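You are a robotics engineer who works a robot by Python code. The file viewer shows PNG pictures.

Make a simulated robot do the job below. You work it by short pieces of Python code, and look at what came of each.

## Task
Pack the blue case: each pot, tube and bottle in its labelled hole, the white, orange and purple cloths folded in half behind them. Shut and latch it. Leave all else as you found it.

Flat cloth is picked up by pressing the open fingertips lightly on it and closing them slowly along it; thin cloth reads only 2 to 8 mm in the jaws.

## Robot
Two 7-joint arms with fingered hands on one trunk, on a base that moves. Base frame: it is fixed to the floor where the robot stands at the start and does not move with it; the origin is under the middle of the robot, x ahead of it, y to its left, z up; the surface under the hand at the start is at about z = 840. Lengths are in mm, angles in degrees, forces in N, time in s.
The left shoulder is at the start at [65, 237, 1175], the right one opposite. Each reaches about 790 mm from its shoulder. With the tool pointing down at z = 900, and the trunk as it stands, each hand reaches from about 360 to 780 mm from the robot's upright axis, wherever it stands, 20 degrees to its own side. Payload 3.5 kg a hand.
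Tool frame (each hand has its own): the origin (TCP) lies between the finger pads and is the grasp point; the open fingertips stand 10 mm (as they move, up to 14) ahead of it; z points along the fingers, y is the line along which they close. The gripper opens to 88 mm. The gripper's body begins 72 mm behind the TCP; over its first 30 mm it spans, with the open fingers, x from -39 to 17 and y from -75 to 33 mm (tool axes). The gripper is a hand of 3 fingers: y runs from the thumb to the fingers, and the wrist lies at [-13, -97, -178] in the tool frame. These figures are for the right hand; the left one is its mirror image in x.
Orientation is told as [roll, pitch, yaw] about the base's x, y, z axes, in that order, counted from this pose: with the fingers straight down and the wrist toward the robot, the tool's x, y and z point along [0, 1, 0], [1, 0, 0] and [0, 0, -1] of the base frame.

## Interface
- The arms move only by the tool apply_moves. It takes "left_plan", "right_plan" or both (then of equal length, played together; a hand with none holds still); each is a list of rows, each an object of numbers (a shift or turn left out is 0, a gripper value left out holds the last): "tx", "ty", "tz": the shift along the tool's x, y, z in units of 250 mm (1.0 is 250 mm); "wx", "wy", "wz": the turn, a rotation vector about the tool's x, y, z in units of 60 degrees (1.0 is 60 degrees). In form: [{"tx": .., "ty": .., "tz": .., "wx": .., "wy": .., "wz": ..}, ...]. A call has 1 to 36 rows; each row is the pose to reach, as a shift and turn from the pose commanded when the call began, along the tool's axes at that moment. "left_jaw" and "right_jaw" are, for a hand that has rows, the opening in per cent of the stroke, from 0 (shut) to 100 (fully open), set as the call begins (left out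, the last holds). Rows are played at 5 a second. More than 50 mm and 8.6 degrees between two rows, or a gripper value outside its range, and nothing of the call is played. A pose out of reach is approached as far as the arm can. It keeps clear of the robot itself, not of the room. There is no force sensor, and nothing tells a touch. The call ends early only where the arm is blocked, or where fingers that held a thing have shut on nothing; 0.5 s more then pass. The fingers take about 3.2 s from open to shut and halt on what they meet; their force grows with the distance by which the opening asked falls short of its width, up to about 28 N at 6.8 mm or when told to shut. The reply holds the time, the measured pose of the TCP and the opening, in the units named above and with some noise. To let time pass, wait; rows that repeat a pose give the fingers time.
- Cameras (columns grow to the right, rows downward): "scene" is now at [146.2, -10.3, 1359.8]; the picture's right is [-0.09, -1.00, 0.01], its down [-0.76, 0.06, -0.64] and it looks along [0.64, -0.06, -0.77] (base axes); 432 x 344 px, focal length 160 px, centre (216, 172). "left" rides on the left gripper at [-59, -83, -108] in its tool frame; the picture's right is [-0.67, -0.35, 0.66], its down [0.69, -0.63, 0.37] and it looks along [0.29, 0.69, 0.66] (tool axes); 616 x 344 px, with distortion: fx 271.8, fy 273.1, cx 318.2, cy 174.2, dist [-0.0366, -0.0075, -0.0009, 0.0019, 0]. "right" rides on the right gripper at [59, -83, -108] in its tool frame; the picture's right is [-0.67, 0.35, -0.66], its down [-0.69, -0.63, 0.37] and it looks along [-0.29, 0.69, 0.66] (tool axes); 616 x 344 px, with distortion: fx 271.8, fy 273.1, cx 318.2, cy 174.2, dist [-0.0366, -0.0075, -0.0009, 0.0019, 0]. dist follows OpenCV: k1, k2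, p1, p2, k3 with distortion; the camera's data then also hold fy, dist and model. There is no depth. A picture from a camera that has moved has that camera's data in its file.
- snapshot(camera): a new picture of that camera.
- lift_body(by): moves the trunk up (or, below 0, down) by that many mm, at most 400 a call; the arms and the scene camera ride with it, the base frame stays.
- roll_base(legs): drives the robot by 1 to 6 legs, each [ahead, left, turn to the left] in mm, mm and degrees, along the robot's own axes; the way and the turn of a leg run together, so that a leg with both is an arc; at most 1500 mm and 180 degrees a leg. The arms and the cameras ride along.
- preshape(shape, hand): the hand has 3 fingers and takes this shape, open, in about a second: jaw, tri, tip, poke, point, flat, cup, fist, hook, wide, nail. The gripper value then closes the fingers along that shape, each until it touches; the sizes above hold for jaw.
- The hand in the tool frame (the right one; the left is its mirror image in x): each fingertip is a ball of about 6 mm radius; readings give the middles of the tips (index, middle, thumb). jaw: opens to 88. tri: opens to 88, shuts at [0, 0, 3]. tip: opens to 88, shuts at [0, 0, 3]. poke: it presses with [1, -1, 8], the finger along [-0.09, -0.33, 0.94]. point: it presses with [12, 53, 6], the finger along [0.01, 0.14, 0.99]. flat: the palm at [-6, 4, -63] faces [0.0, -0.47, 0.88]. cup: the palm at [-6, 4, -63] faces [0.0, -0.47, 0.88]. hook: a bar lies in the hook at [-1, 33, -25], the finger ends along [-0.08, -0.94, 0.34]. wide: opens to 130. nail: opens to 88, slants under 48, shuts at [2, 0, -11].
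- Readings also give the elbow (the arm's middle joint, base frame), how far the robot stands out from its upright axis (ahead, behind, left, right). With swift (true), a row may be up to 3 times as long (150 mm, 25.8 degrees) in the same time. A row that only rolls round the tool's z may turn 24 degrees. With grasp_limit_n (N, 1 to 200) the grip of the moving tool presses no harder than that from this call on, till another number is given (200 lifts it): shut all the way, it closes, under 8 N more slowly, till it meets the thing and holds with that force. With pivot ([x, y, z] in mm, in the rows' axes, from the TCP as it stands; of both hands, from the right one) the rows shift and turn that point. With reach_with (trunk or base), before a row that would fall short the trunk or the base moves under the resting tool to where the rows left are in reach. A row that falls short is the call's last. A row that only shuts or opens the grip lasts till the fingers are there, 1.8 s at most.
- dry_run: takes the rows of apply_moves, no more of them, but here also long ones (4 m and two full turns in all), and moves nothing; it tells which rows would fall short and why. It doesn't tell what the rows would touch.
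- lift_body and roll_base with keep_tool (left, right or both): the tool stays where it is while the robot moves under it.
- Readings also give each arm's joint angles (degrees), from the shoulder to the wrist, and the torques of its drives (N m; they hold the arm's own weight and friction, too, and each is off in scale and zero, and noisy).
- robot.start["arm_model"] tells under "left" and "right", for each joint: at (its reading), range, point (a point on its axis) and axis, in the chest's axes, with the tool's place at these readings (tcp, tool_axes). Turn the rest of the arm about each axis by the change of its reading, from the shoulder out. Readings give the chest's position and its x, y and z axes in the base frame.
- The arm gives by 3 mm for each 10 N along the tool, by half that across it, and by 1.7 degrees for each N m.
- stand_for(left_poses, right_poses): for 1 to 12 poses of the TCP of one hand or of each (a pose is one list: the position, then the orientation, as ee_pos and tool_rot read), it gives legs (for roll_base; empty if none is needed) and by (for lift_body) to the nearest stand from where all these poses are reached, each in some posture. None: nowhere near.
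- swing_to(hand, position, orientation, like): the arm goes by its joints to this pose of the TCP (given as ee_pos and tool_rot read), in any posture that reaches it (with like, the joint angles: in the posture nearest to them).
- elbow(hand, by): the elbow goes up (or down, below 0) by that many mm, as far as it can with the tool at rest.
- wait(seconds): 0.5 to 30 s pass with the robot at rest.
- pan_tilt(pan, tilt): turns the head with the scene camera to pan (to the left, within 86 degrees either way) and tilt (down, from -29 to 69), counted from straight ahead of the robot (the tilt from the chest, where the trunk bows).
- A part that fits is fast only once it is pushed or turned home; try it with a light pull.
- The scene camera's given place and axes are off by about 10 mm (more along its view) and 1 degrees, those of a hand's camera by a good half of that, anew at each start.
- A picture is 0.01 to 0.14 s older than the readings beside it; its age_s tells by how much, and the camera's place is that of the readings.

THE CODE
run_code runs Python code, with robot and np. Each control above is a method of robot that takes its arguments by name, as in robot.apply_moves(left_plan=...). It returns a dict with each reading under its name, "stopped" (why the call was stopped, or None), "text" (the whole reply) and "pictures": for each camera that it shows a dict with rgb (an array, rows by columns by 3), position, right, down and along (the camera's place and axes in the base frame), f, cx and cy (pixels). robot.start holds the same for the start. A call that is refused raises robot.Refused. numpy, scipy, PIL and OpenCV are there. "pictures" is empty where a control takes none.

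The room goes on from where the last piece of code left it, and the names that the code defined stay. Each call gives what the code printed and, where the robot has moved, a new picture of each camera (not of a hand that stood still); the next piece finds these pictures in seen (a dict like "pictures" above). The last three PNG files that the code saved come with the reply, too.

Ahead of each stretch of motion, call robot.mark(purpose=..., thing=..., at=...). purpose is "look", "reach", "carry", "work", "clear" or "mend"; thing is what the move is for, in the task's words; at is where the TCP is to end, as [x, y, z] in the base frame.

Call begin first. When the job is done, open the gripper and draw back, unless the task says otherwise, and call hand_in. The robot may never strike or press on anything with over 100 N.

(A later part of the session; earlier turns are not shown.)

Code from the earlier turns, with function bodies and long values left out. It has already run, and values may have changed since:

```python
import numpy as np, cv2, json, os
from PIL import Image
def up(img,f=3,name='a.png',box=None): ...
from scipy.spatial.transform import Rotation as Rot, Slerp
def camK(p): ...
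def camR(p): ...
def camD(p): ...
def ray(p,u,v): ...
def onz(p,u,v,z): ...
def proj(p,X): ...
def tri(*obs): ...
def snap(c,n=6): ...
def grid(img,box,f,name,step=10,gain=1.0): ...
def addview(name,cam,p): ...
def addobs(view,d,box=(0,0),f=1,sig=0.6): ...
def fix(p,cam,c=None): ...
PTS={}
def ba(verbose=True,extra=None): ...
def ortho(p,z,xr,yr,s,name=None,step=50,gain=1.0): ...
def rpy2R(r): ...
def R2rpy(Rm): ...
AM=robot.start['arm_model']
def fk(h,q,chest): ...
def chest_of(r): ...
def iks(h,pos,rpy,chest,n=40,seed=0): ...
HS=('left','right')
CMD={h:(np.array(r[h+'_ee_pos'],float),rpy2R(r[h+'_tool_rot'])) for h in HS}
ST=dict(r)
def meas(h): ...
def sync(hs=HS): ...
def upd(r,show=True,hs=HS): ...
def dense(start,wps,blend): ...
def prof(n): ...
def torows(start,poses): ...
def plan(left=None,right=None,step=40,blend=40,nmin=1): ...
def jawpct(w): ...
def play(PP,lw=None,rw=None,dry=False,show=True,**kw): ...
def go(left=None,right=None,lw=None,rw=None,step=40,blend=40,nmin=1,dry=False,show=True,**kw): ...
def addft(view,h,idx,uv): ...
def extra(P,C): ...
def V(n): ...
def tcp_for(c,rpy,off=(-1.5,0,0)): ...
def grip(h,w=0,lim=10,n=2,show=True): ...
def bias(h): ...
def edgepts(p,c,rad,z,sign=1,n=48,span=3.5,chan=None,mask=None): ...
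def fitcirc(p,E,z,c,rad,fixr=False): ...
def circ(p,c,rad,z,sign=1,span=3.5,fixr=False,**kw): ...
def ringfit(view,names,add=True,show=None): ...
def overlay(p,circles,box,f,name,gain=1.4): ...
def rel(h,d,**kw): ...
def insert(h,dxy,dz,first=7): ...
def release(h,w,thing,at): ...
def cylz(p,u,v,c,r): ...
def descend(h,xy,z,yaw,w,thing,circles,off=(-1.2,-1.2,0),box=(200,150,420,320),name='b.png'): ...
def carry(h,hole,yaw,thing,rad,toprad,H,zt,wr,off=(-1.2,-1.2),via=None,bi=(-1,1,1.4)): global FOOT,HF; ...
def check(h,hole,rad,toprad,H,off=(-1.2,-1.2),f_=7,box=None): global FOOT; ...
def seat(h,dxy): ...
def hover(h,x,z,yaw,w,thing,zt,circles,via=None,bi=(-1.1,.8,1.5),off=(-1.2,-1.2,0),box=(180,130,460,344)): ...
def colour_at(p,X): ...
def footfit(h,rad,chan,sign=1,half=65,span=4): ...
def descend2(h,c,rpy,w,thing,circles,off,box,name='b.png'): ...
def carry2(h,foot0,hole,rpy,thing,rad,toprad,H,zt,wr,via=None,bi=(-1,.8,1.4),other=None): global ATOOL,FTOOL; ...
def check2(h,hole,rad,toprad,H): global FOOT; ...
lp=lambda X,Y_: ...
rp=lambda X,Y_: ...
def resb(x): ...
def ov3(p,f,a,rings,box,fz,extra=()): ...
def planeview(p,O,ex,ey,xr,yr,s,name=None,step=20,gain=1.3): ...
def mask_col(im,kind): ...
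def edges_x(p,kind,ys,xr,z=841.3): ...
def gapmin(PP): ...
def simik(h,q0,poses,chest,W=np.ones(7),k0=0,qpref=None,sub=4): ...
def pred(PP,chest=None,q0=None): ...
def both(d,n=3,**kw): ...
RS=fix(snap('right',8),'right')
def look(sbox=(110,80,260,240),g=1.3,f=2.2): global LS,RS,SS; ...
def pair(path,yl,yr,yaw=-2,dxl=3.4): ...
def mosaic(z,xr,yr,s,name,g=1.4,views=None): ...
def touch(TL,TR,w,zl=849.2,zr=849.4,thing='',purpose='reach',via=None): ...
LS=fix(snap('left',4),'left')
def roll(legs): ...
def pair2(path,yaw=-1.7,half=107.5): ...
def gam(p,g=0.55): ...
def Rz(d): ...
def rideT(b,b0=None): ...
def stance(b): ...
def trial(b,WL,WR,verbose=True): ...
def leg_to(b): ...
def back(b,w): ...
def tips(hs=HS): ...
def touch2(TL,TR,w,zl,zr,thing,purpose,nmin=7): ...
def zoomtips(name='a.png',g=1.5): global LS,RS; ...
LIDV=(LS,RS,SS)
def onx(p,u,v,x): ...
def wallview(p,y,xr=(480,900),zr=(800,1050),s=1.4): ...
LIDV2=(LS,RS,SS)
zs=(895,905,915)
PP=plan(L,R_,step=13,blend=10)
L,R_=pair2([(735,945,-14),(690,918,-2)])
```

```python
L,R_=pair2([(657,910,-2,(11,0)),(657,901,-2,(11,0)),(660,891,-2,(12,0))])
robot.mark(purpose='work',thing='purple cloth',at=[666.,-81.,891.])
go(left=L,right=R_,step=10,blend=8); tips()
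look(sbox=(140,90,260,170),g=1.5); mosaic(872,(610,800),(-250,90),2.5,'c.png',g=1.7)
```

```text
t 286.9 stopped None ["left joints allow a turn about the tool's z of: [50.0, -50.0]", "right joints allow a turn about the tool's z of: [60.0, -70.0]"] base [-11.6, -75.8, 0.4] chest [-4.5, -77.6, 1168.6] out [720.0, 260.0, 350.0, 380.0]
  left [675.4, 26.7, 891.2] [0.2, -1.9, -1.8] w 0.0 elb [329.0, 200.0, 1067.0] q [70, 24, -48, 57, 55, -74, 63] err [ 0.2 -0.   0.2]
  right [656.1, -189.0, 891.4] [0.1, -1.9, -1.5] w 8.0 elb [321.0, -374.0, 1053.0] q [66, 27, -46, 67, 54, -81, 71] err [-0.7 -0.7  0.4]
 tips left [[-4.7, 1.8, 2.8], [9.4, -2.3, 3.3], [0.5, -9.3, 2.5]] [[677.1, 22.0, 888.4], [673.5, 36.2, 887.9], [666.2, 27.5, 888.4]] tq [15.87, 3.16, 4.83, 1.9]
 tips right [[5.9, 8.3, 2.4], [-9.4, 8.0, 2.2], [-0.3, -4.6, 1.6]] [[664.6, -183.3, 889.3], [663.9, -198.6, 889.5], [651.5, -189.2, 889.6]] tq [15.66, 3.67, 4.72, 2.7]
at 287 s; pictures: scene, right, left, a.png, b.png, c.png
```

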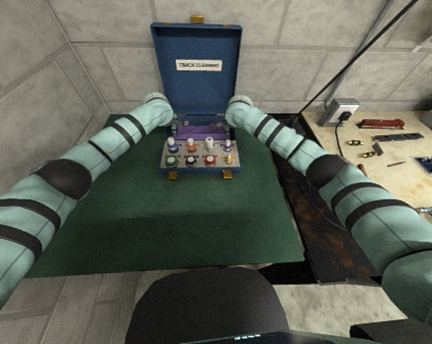

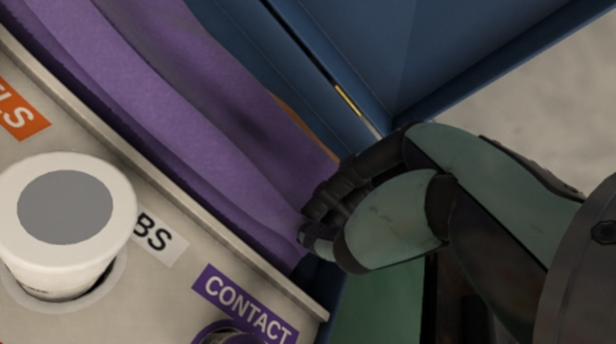

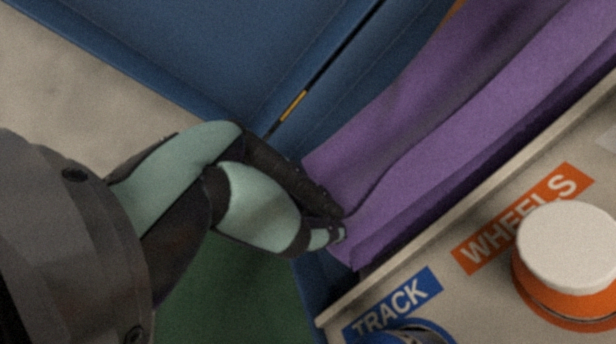

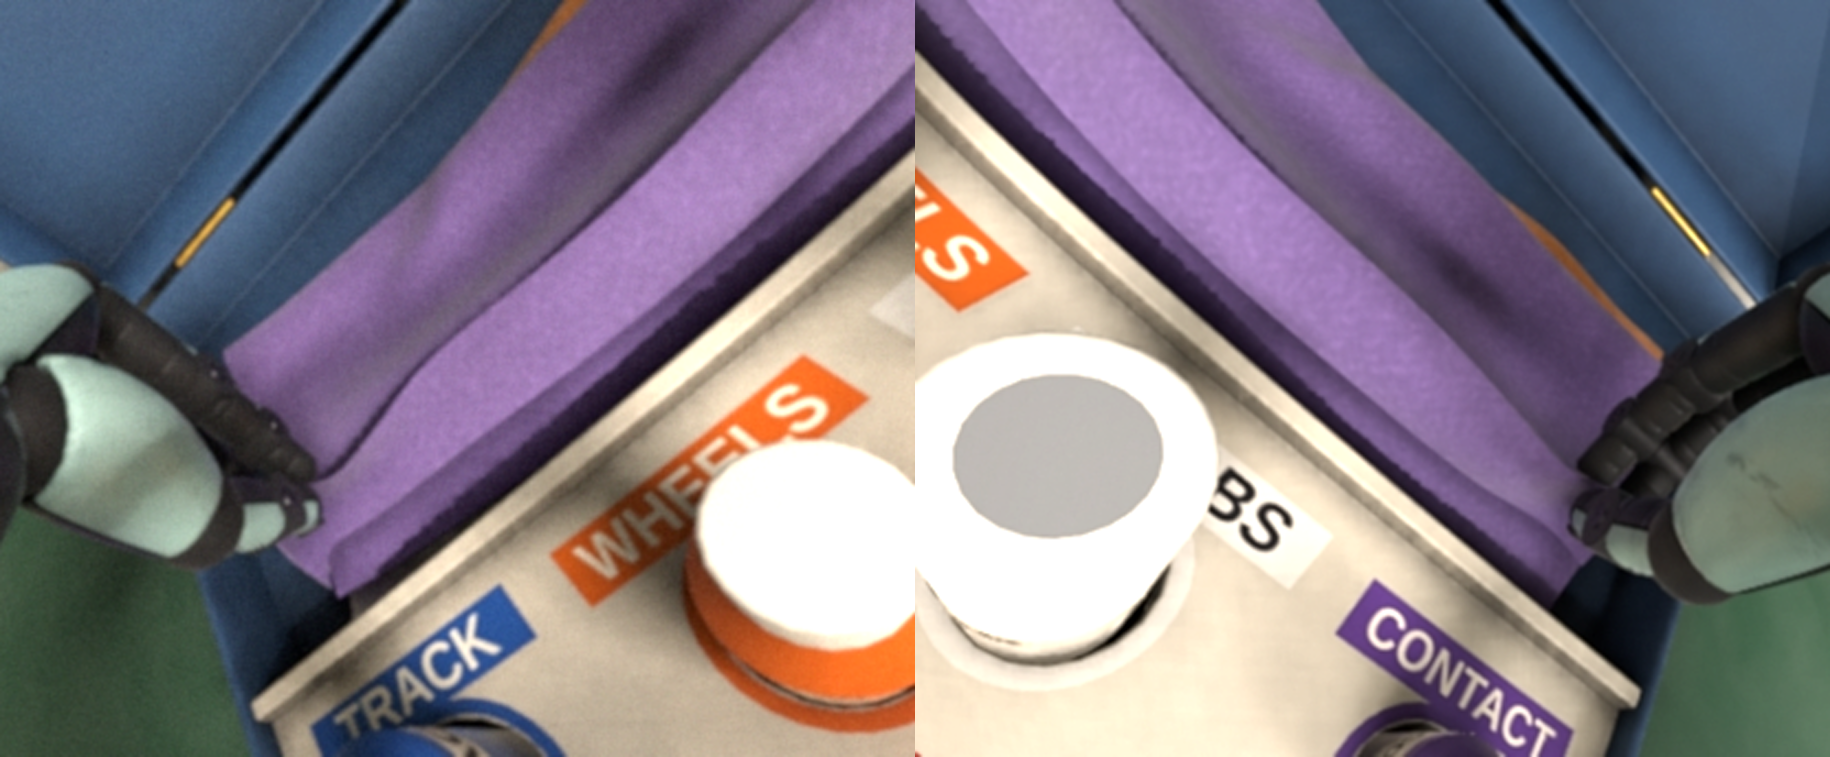

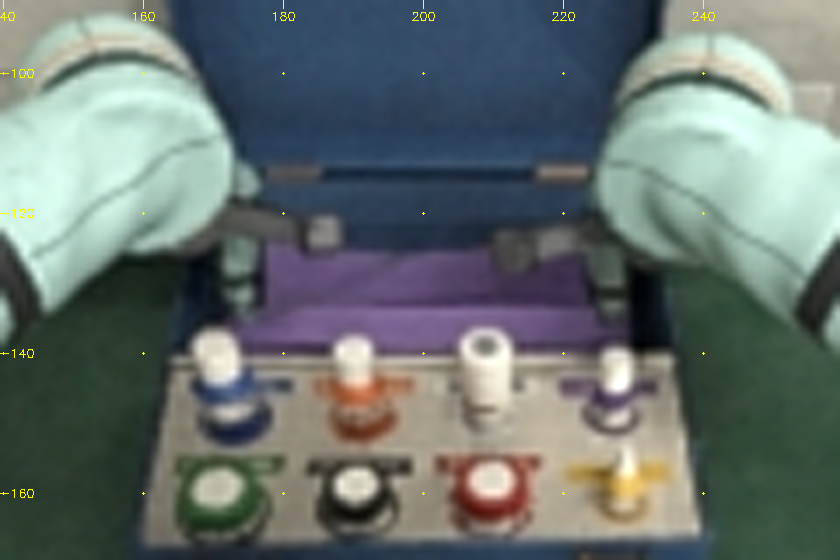

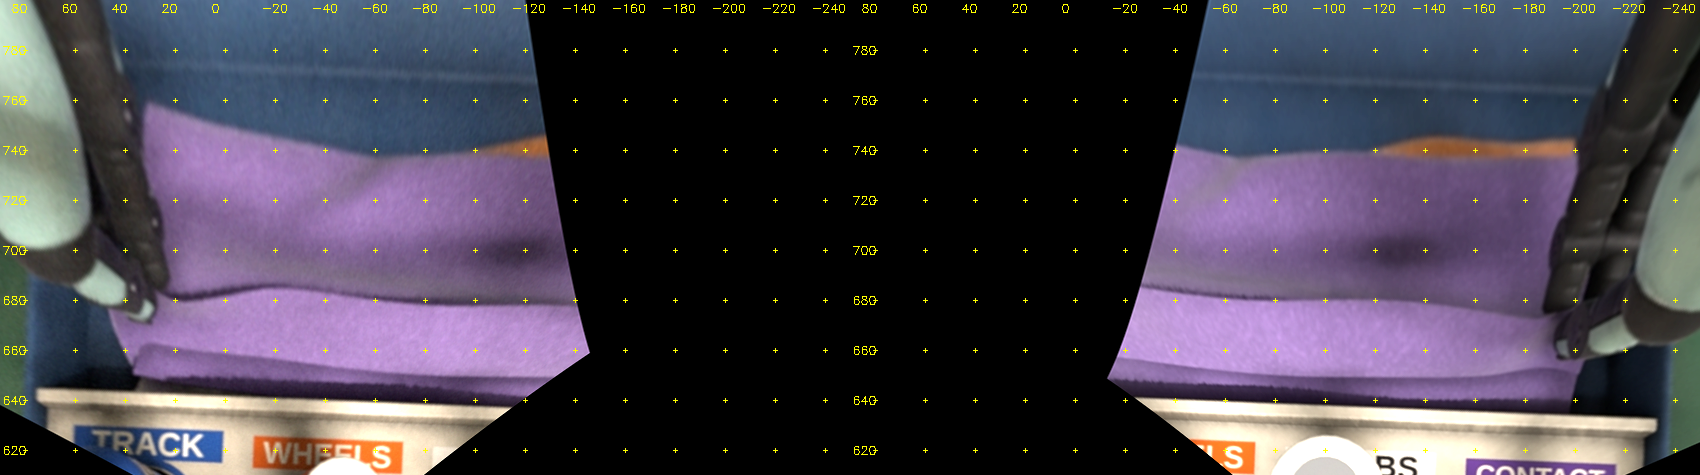

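```python
robot.mark(purpose='work',thing='purple cloth',at=[665.,-81.,886.])
both({'left':(-1,0,-5),'right':(-1,0,-6)},n=2,show=False)
robot.mark(purpose='clear',thing='purple cloth',at=[667.,-81.,985.])
PP={h:[(CMD[h][0]+np.array(d,float),CMD[h][1]) for d in [(1,0,0),(2,0,0),(3,0,1),(3,0,2),(3,0,6),(3,0,15),(3,0,31),(3,0,56),(3,0,80),(3,0,94),(3,0,100)]] for h in HS}
play(PP,lw=26,rw=28)
look(sbox=(140,90,260,190),g=1.5); mosaic(868,(610,800),(-250,90),2.5,'c.png',g=1.7)
```

```text
t 290.5 stopped None ["left joints allow a turn about the tool's z of: [60.0, -50.0]", "right joints allow a turn about the tool's z of: [60.0, -70.0]"] base [-11.6, -75.8, 0.4] chest [-4.3, -77.6, 1168.5] out [740.0, 260.0, 360.0, 380.0]
  left [677.2, 27.0, 986.5] [0.1, -1.9, -1.7] w 23.8 elb [341.0, 207.0, 1110.0] q [77, 28, -44, 62, 65, -87, 65] err [0.  0.3 0.5]
  right [658.5, -188.5, 985.5] [0.1, -1.9, -1.5] w 26.2 elb [336.0, -377.0, 1095.0] q [73, 30, -42, 71, 64, -94, 74] err [-0.3 -0.2  0.5]
at 290 s; pictures: scene, right, left, a.png, b.png, c.png
```

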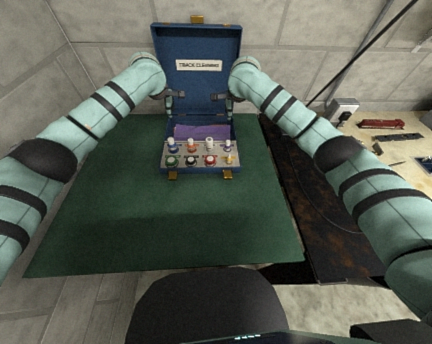

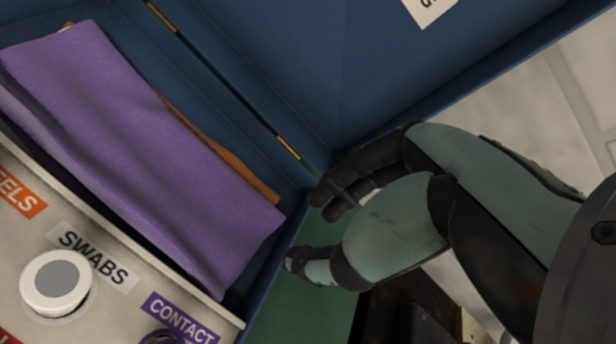

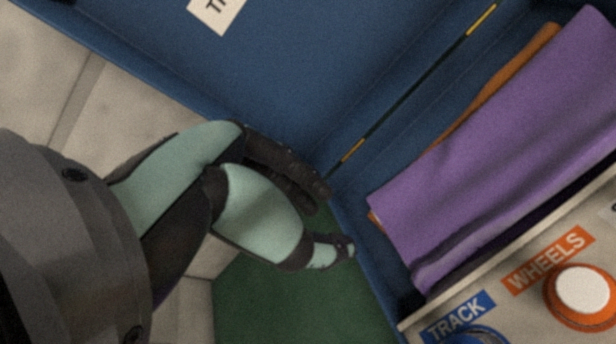

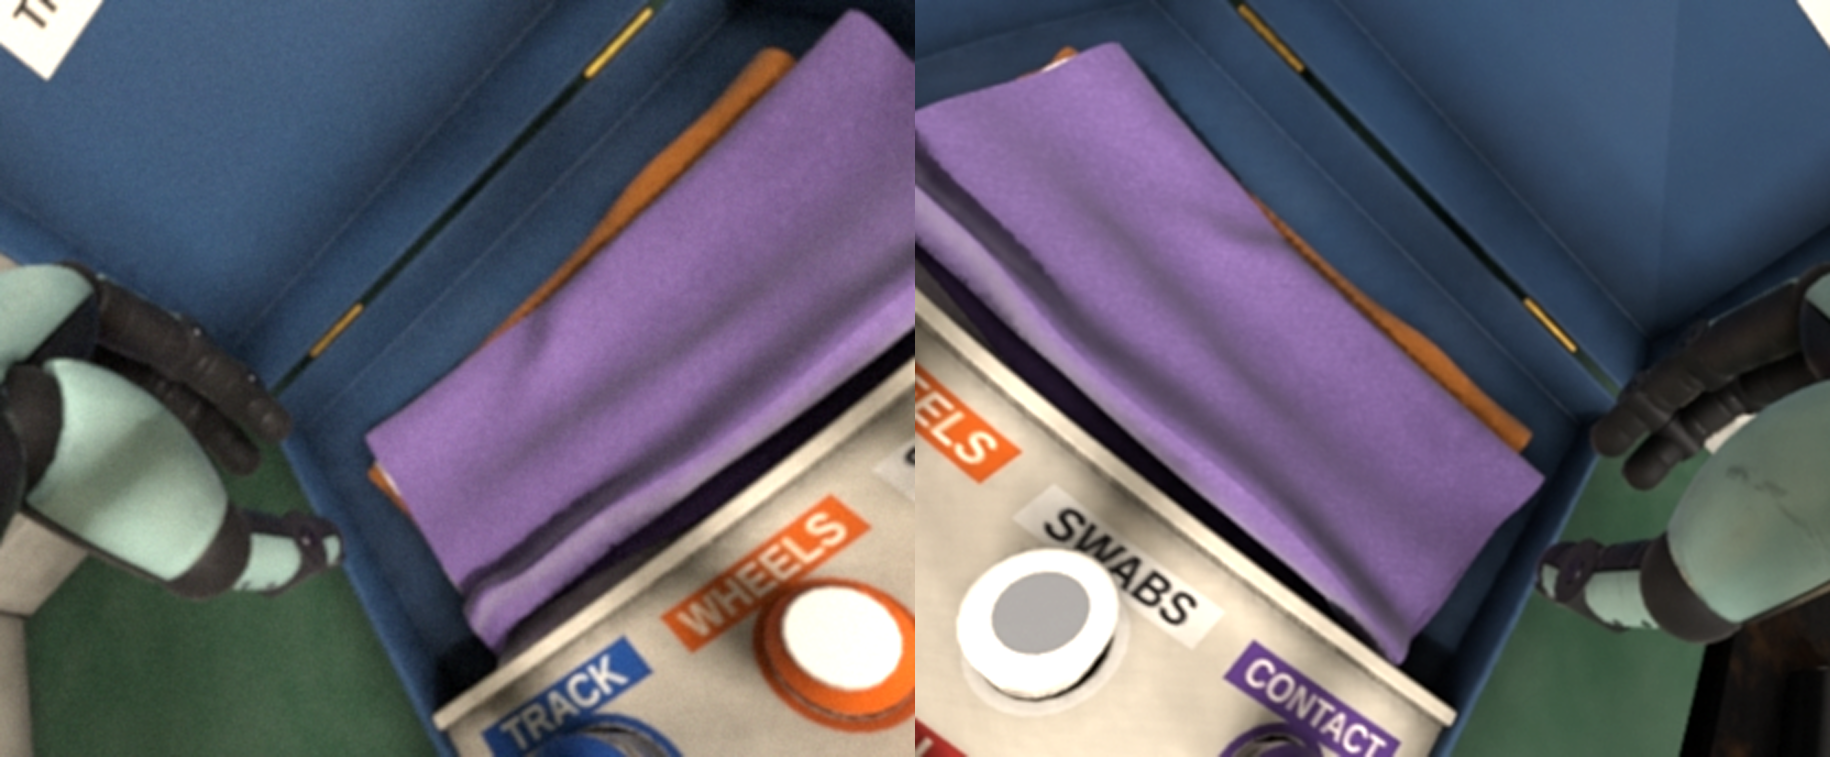

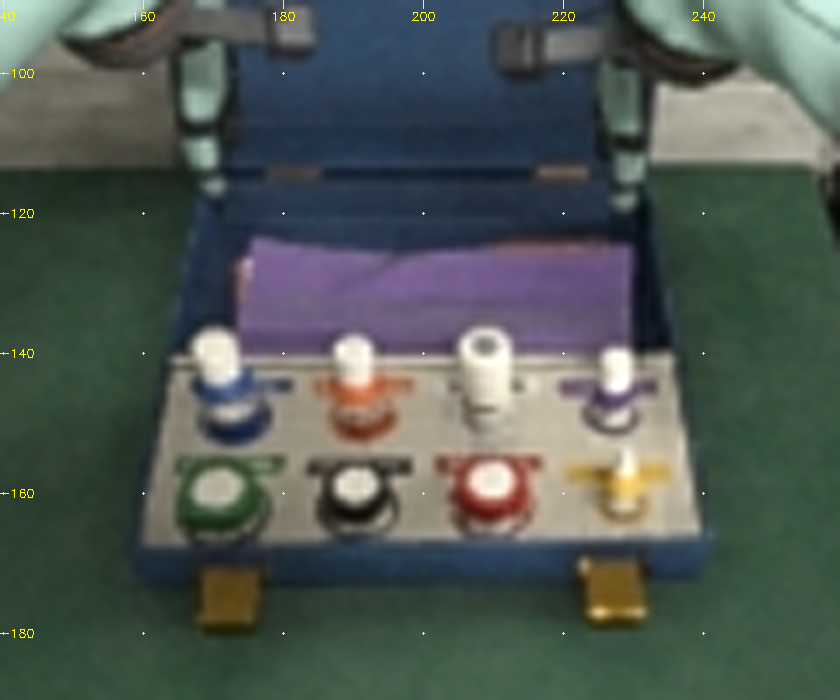

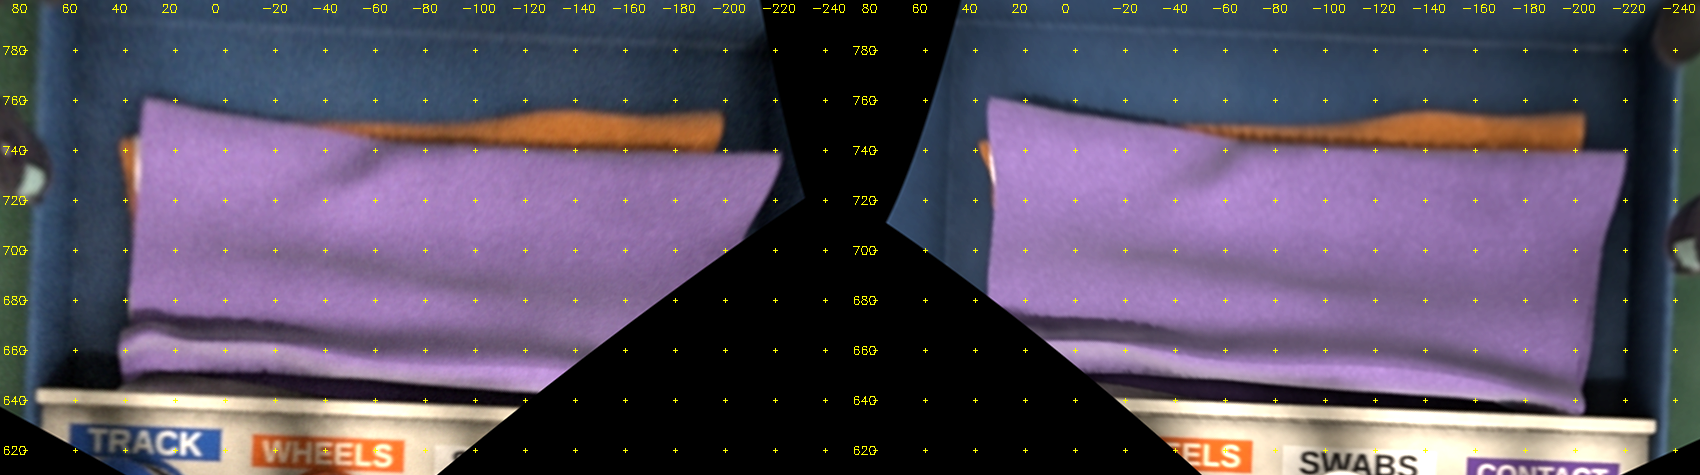

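```python
R2=fix(snap('right',10),'right'); L2=fix(snap('left',10),'left')
grid(gam(R2,.5)['rgb'],(0,10,300,320),3.4,'a.png',20,1.1)
grid(gam(L2,.5)['rgb'],(350,0,616,320),3.4,'b.png',20,1.1)
A=np.array(Image.open('a.png'));B=np.array(Image.open('b.png')); n=min(len(A),len(B)); Image.fromarray(np.hstack([B[:n],A[:n]])).save('a.png')
Lp,Rp,Sp=LIDV
grid(Lp['rgb'],(275,0,420,170),6,'b.png',10,1.4); grid(Rp['rgb'],(215,0,360,170),6,'c.png',10,1.4)
Image.fromarray(np.hstack([np.array(Image.open('b.png')),np.array(Image.open('c.png'))])).save('b.png'); os.remove('c.png')
```

```text
at 290 s; pictures: a.png, b.png
```

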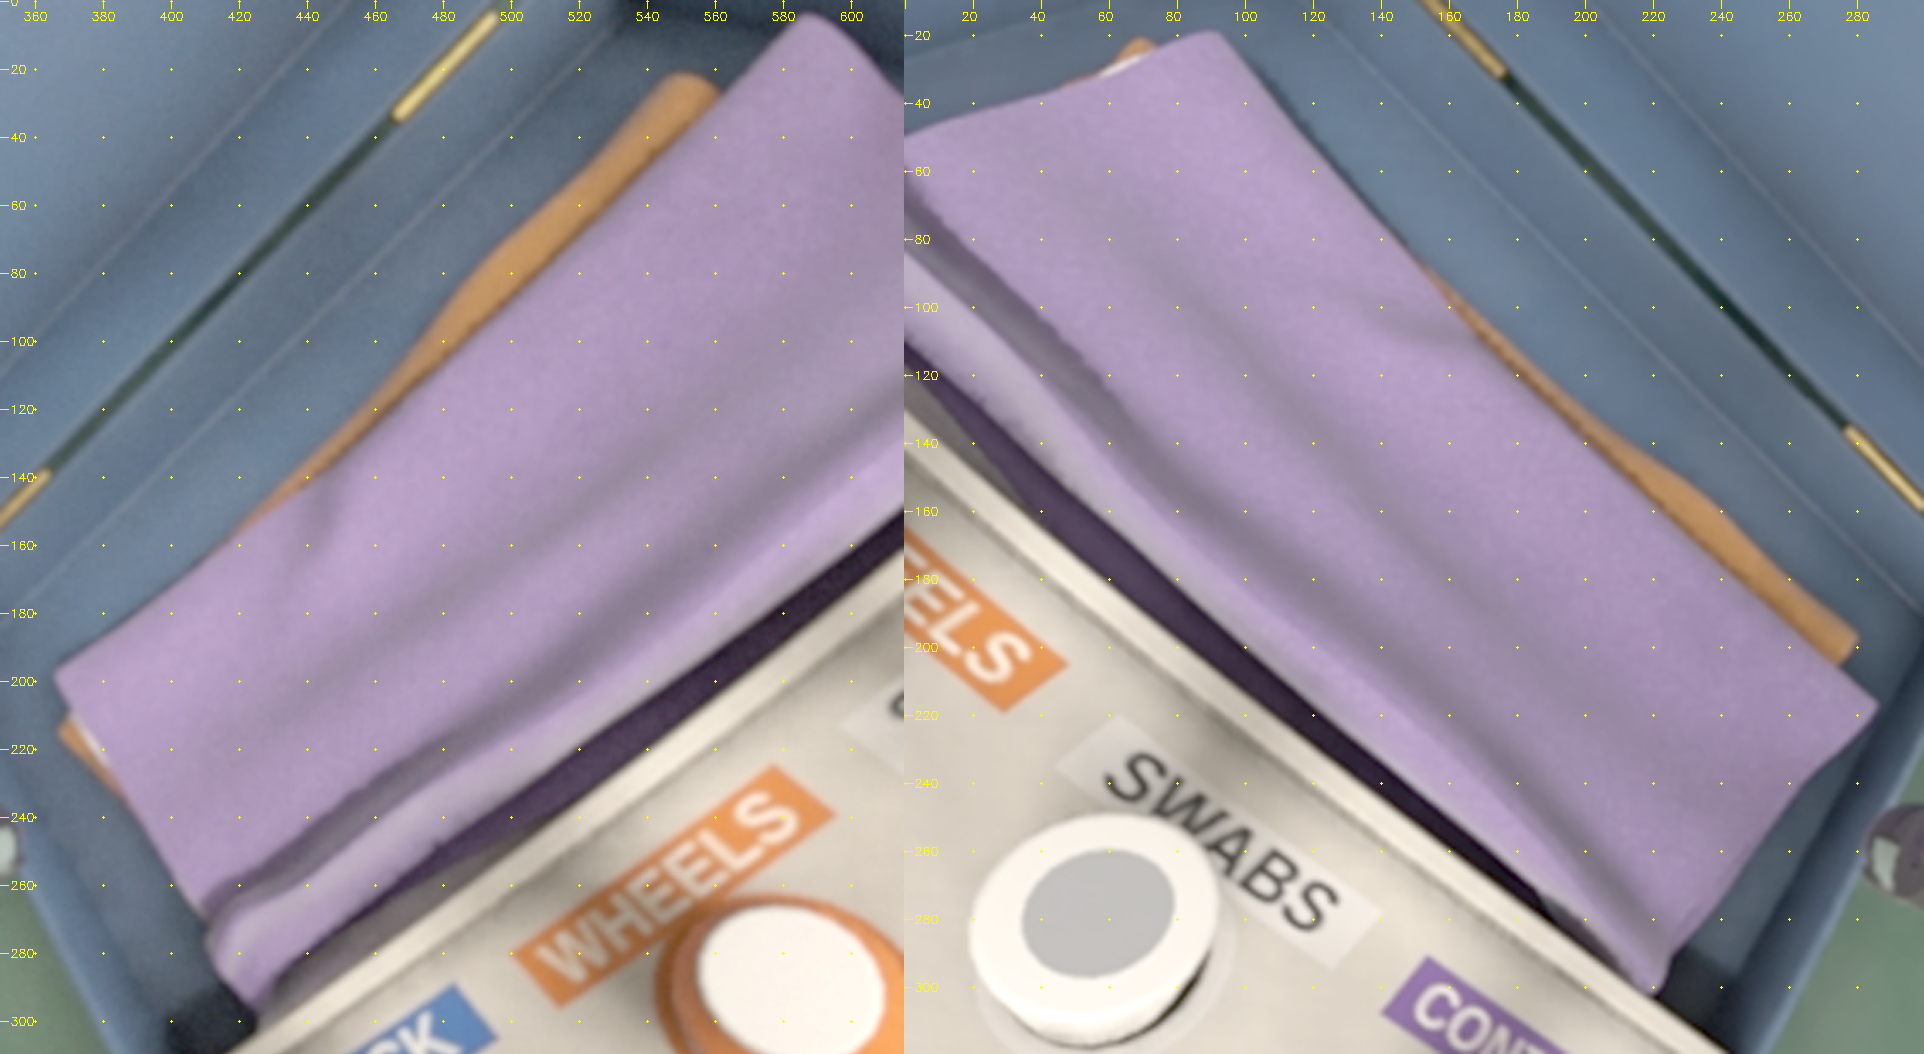

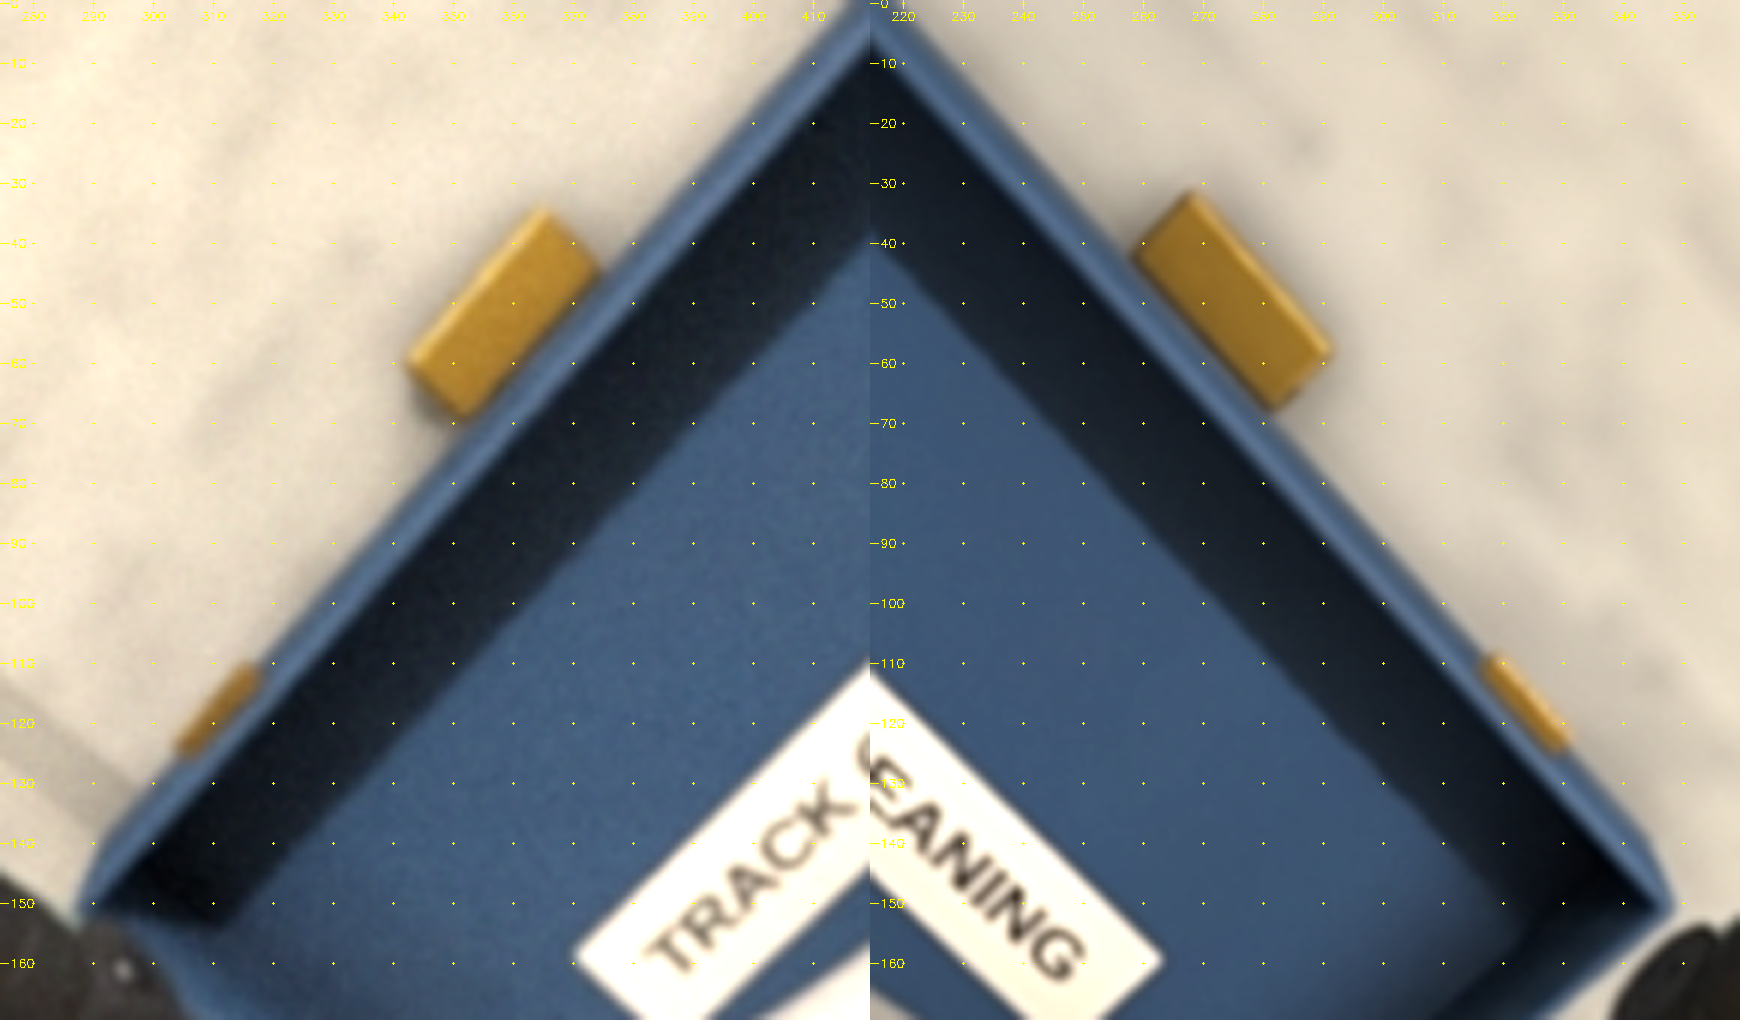

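```python
Lp,Rp,Sp=LIDV
for n,a,b_ in [('tab TL',(342.5,59.5),(268,31.5)),('tab TR',(365,34),(291.5,58)),('tab BL',(351,69.5),(258,42)),('tab BR',(374.5,44.5),(281.5,68))]:
    print(n,tri((Lp,*a),(Rp,*b_)))
L3,R3,S3=LIDV2
grid(L3['rgb'],(240,0,400,170),5,'b.png',10,1.6); grid(R3['rgb'],(250,0,410,170),5,'c.png',10,1.6)
Image.fromarray(np.hstack([np.array(Image.open('b.png')),np.array(Image.open('c.png'))])).save('b.png'); os.remove('c.png')
S2=fix(snap('scene',10),'scene'); grid(S2['rgb'],(140,5,260,60),12,'a.png',10,1.3)
print({k:v for k,v in PTS.items()})
```

```text
tab TL (array([ 889.7,  -67.3, 1212.7]), [0.3, 0.3])
tab TR (array([ 891.7, -109.8, 1212.2]), [0.0, 0.0])
tab BL (array([ 893.1,  -66.3, 1194.3]), [0.7, 0.7])
tab BR (array([ 891.5, -109.5, 1193.7]), [0.1, 0.1])
{'h_track': array([587.2,  31.5, 871.2]), 'h_wheels': array([584.9, -40.7, 871.2]), 'h_swabs': array([ 582.7, -112.8,  871.1]), 'h_contact': array([ 580.3, -185. ,  871.2]), 'h_grease': array([521. ,  33.2, 871.1]), 'h_graphite': array([518.7, -38.8, 871.2]), 'h_polish': array([ 516.5, -110.9,  871.1]), 'h_oil': array([ 514.3, -183. ,  871.2]), 't_red': array([ 742.5, -299.3,  885.9]), 't_black': array([ 625.5, -293.9,  882.7]), 't_purple': array([ 561.9, -303.9,  907.4]), 't_orange': array([ 465.7, -295.7,  916.8]), 't_white': array([ 400.4, -186.5,  920. ]), 't_blue': array([ 365.5, -261.5,  921.5]), 't_oil': array([771.1, 106.9, 912.3]), 'hingeR': array([ 800.2, -175.1,  880.4]), 'hingeL': array([804.3,   8.7, 880.9]), 'oFR': array([ 436.4, -162.4,  841.8]), 'pFR': array([732.7, 100. , 841.6]), 'cFR': array([ 484.4, -225.1,  875.9]), 'cFL': array([493.9,  76.1, 875. ]), 'pFL': array([750.1, 348.8, 841.4]), 'pNL': array([497.2, 366.7, 841.1]), 'wFL': array([466.3, 363.8, 842.1]), 'wFR': array([457.8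, 110.4, 841.5]), 'wNR': array([204.4, 121.2, 841.4]), 'oNL': array([200.3, 106.4, 841.2]), 't_green': array([ 292.7, -226.7,  881.7]), 'oNR': array([ 184.3, -143.5,  841.3]), 'pNR': array([481. , 118.4, 842.4]), 'oFL': array([452.9,  87.4, 840.9])}
at 290 s; pictures: b.png, a.png
```

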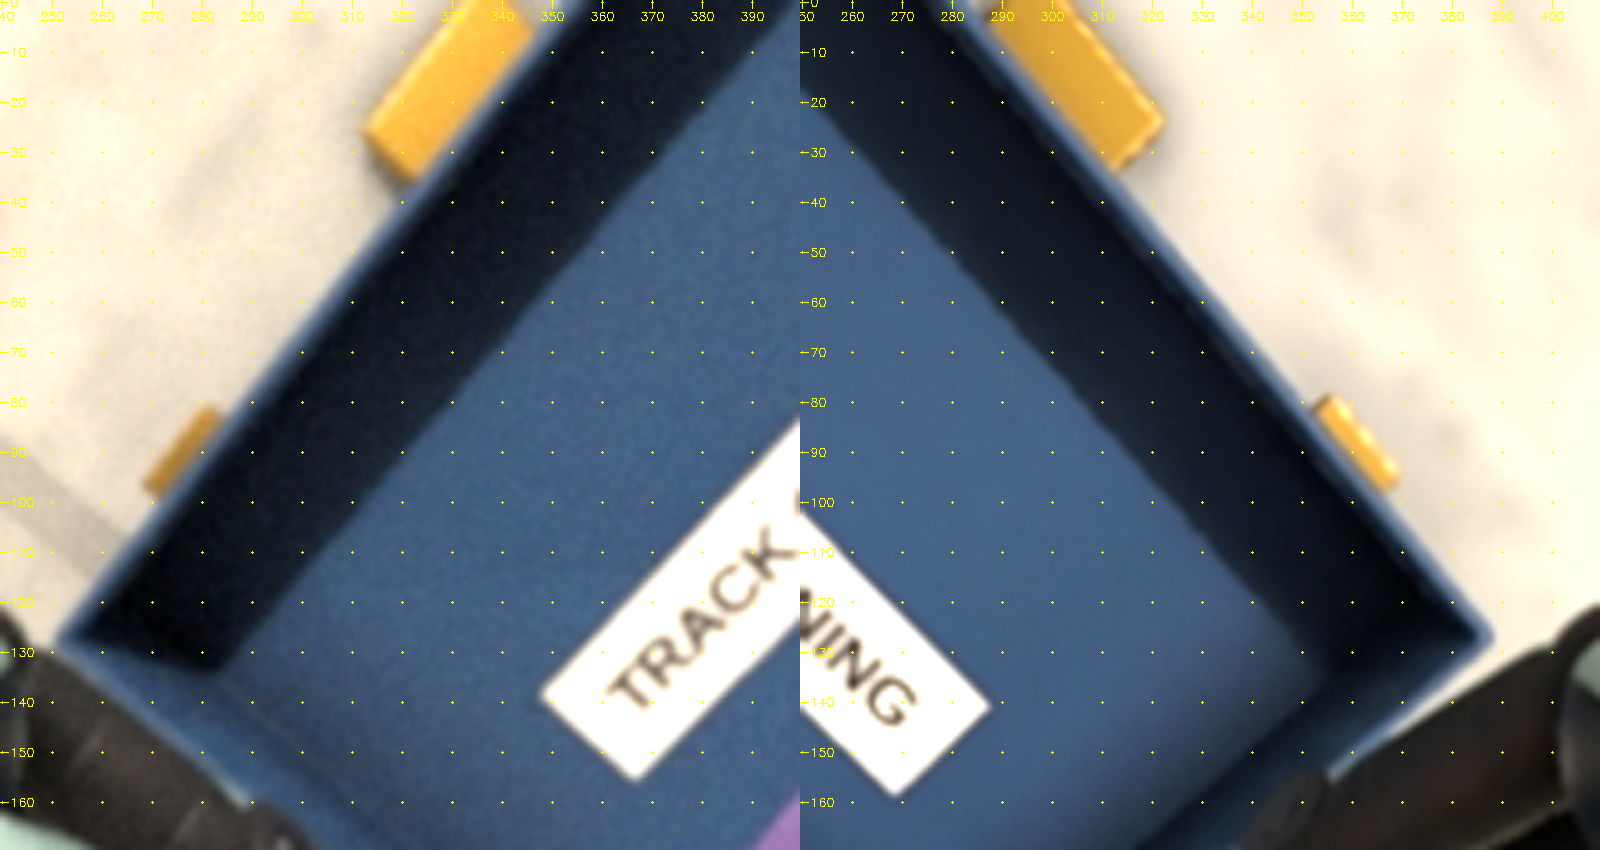

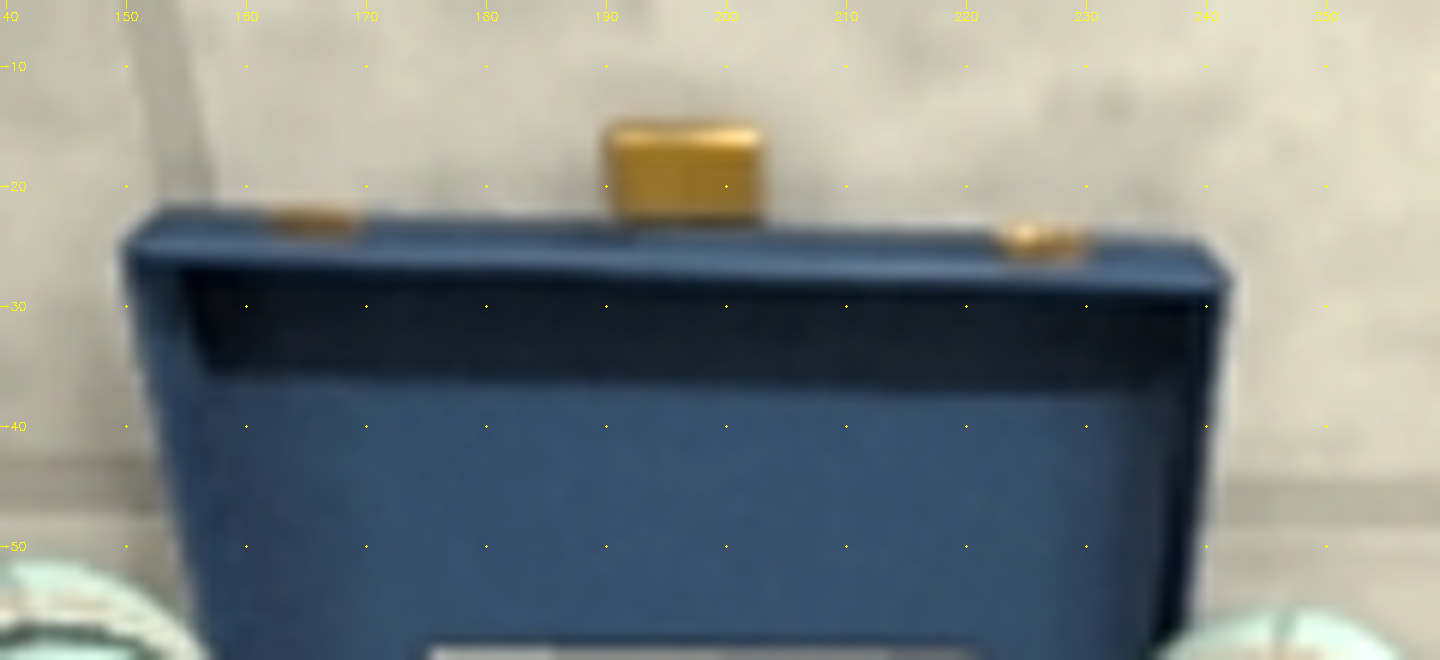

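```python
F={'rimL':[(Lp,287.5,151),(L3,250.5,127),(S2,150,25)],'rimR':[(Rp,348,151),(R3,388,127),(S2,242,28)],
'inL':[(Lp,313,153),(L3,284,133.5),(S2,156.5,35.5)],'inR':[(Rp,323,156),(R3,355,135.5),(S2,235,37)],
'outL':[(Lp,293,138),(S2,153,22)],'outR':[(Rp,344,139),(S2,239.5,24.5)],
'tabTL':[(Lp,342.5,59.5),(Rp,268,31.5),(L3,312.5,26),(S2,190,15)],'tabTR':[(Lp,365,34),(Rp,291.5,58),(R3,322,23.5),(S2,203,15)],
'catchL':[(Lp,303.5,124),(L3,268.5,96.5),(S2,162,22.5)],'catchR':[(Rp,331.5,123),(R3,369.5,96),(S2,230,23.5)]}
H0=np.array([802.2,-83.2,880.6]); ex=Rz(-1.7)@[1,0,0]; ey=Rz(-1.7)@[0,1,0]
for n,v in F.items():
    P,e=tri(*v); d=P-H0; print(n,P,e,'case coords',np.round([d@ex,d@ey,d[2]],1),'r %.1f ang %.1f'%(np.hypot(d@ex,d[2]),np.degrees(np.arctan2(d[2],-(d@ex)))))
print(robot.stand_for(right_poses=[[890,-88,1205,0,-60,0],[780,-85,1225,0,-50,0],[470,-75,935,0,-50,0]]))
print(robot.stand_for(left_poses=[[890,-88,1205,0,-60,0],[780,-85,1225,0,-50,0],[470,-75,935,0,-50,0]]))
```

```text
rimL [ 830.4   62.  1197.3] [0.7, 0.2, 0.5] case coords [ 23.9 146.  316.7] r 317.6 ang 94.3
rimR [ 820.1 -235.  1196.6] [0.5, 0.3, 0.9] case coords [  22.4 -151.2  316. ] r 316.8 ang 94.0
inL [ 895.    58.9 1154.9] [1.5, 0.4, 1.7] case coords [ 88.5 144.8 274.3] r 288.2 ang 107.9
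inR [ 836.8 -221.9 1165.1] [2.2, 3.2, 4.3] case coords [  38.7 -137.6  284.5] r 287.1 ang 97.7
outL [ 901.6   62.4 1190.8] [1.9, 1.9] case coords [ 95.  148.4 310.2] r 324.4 ang 107.0
outR [ 876.9 -237.2 1193.3] [0.8, 0.8] case coords [  79.2 -151.8  312.7] r 322.6 ang 104.2
tabTL [ 888.8  -66.9 1212.5] [0.6, 0.5, 0.1, 0.9] case coords [ 86.1  18.8 331.9] r 342.8 ang 104.5
tabTR [ 888.2 -109.6 1212.8] [0.7, 0.4, 0.7, 0.6] case coords [ 86.8 -23.9 332.2] r 343.4 ang 104.6
catchL [ 840.7   24.4 1202.2] [1.2, 0.3, 0.9] case coords [ 35.3 108.7 321.6] r 323.5 ang 96.3
catchR [ 834.8 -197.8 1202.9] [0.3, 1.0, 1.2] case coords [  36.  -113.6  322.3] r 324.3 ang 96.4
{'stopped': None, 'text': 'legs: [[75.0, 75.0, 0.0], [0.0, 0.0, 15.0]]\nby: 0.0', 'legs': [[75.0, 75.0, 0.0], [0.0, 0.0, 15.0]], 'by': 0.0, 'pictures': {}}
{'stopped': None, 'text': 'legs: [[75.0, 75.0, 0.0], [0.0, 0.0, -30.0]]\nby: -100.0', 'legs': [[75.0, 75.0, 0.0], [0.0, 0.0, -30.0]], 'by': -100.0, 'pictures': {}}
at 290 s; pictures: scene
```

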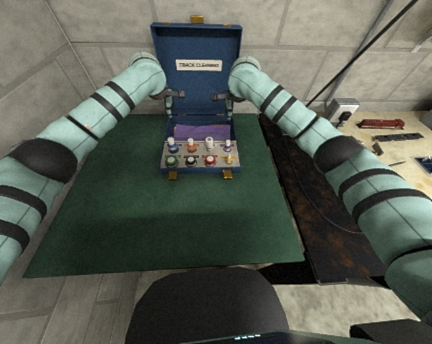

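```python
def lidp(u,w,v,th):
    t=np.radians(th); return H0+(-u*np.cos(t)+w*np.sin(t))*ex+v*ey+np.array([0,0,u*np.sin(t)+w*np.cos(t)])
def sideR(sig,el=0):
    Rm=np.array([[0,0,-1],[0,1,0],[1,0,0]],float).T
    return Rz(-sig-1.7)@Rot.from_euler('y',el,degrees=True).as_matrix()@Rm
ch=chest_of(ST)
for h in HS:
    t,Rt,pts,ax=fk(h,ST[h+'_joint angles'],ch); print(h,pts.round(),t.round())
for u in (200,240,275):
  for sig in (10,20,30):
    p=lidp(u,11,148,94.2); o=iks('left',p,R2rpy(sideR(sig)),ch,n=12)
    print(u,sig,p.round(),np.round(R2rpy(sideR(sig))),len(o),[ (x[0].round().astype(int).tolist()) for x in o[:2]])
```

```text
left [[  31.   97. 1165.]
 [  52.  160. 1177.]
 [ 136.  182. 1153.]
 [ 343.  209. 1109.]
 [ 429.  168. 1118.]
 [ 572.   44. 1164.]
 [ 606.   43. 1121.]] [674.  29. 990.]
right [[  33. -249. 1165.]
 [  54. -312. 1177.]
 [ 135. -338. 1149.]
 [ 338. -376. 1095.]
 [ 421. -330. 1108.]
 [ 553. -198. 1163.]
 [ 587. -199. 1120.]] [ 656. -188.  988.]
200 10 [ 832.   64. 1079.] [-90.   0.  78.] 0 []
200 20 [ 832.   64. 1079.] [-90.   0.  68.] 0 []
200 30 [ 832.   64. 1079.] [-90.   0.  58.] 0 []
240 10 [ 835.   64. 1119.] [-90.   0.  78.] 0 []
240 20 [ 835.   64. 1119.] [-90.   0.  68.] 0 []
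240 30 [ 835.   64. 1119.] [-90.   0.  58.] 0 []
275 10 [ 838.   64. 1154.] [-90.   0.  78.] 0 []
275 20 [ 838.   64. 1154.] [-90.   0.  68.] 0 []
275 30 [ 838.   64. 1154.] [-90.   0.  58.] 10 [[97, 14, -117, 9, -164, 21, 18], [99, 4, 125, 16, -69, 10, 48]]
at 290 s; pictures: none, as the robot has not moved
```

```python
b=(-24,-77,-14)
chb,_=stance(b)
# joints after the turn with the tools kept
Q0={}
for h in HS:
    q=np.array(ST[h+'_joint angles'],float)
    for f in np.linspace(0,1,8)[1:]:
        bb=np.array(ST['robot x, y, heading'])*(1-f)+np.array(b)*f
        o=simik(h,q,[CMD[h]],stance(bb)[0]); q=o[-1][0]
    Q0[h]=q; print(h,q.round(),o[-1][1].round(),o[-1][2])
def sim(h,q,poses,ch,tag=''):
    o=simik(h,q,poses,ch); E=np.array([x[1] for x in o]); Q=np.array([x[0] for x in o]); rng=np.array(AM[h]['range']); mar=np.minimum(Q-rng[:,0],rng[:,1]-Q).min(0)
    print(tag,h,'n',len(poses),'elb y %.0f..%.0f zmin %.0f err %.1f end %s q %s mar %d(j%d)'%(E[:,1].min(),E[:,1].max(),E[:,2].min(),max(x[2] for x in o),E[-1].round().astype(int).tolist(),Q[-1].round().astype(int).tolist(),mar.min(),mar.argmin()+1)); return Q[-1]
def path(start,wps,step=40,blend=40,n=None):
    at,Ln=dense(start,wps,blend); n=n or 1
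    while np.max(np.diff(np.r_[0,prof(n)]))*Ln>step: n+=1
    return [at(f) for f in prof(n)]
W=lambda p,Rm:[*p,*R2rpy(Rm)]
for sig in (10,20):
  for el in (0,15,30):
    Rm=sideR(sig,el); g=lidp(220,12,148,94.2)
    P1=path(CMD['left'],[W(g-50*ex,Rm),W(g,Rm)])
    q=sim('left',Q0['left'],P1,chb,'sig %d el %d reach'%(sig,el))
    P2=[(lidp(220,12,148,t),sideR(sig,el-(94.2-t)*0.5)) for t in np.linspace(94.2,58,8)]
    q=sim('left',q,P2,chb,'   pull')
```

```text
left [ 65.  49. -38.  80.  69. -94.  75.] [ 370.  237. 1096.] 9.494111217825707e-09
right [ 93.   3. -46.  27.  61. -71.  50.] [ 282. -291. 1152.] 0.0002190623521063086
sig 10 el 0 reach left n 19 elb y 99..265 zmin 1002 err 3.8 end [369, 99, 1051] q [66, 18, -3, 44, -43, -56, 172] mar 0(j7)
   pull left n 8 elb y 69..96 zmin 921 err 6.9 end [249, 69, 921] q [39, -2, 13, 83, -80, -44, 172] mar 0(j7)
sig 10 el 15 reach left n 18 elb y 129..255 zmin 1038 err 0.0 end [386, 129, 1090] q [72, 28, -25, 46, -3, -72, 170] mar 2(j7)
   pull left n 8 elb y 129..167 zmin 940 err 1.3 end [288, 161, 940] q [39, 19, -10, 91, -30, -77, 172] mar 0(j7)
sig 10 el 30 reach left n 16 elb y 116..244 zmin 1074 err 0.0 end [396, 116, 1136] q [81, 30, -32, 37, 17, -79, 158] mar 11(j7)
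   pull left n 8 elb y 116..197 zmin 982 err 0.8 end [322, 197, 982] q [46, 30, -19, 95, 0, -99, 172] mar 0(j7)
sig 20 el 0 reach left n 18 elb y 140..269 zmin 992 err 0.0 end [366, 140, 1039] q [62, 25, -10, 52, -30, -48, 171] mar 1(j7)
   pull left n 8 elb y 113..155 zmin 911 err 3.2 end [247, 113, 911] q [34, 5, 7, 88, -65, -38, 172] mar 0(j7)
sig 20 el 15 reach left n 17 elb y 159..259 zmin 1033 err 0.0 end [380, 159, 1073] q [67, 32, -21, 54, 0, -63, 157] mar 14(j7)
   pull left n 8 elb y 159..213 zmin 949 err 0.7 end [287, 209, 949] q [37, 28, -14, 96, -21, -70, 172] mar 0(j7)
sig 20 el 30 reach left n 15 elb y 152..247 zmin 1074 err 0.0 end [392, 152, 1117] q [75, 34, -29, 48, 21, -73, 147] mar 22(j7)
   pull left n 8 elb y 152..244 zmin 998 err 0.0 end [318, 244, 998] q [44, 40, -23, 99, 8, -90, 172] mar 0(j7)
at 290 s; pictures: none, as the robot has not moved
```

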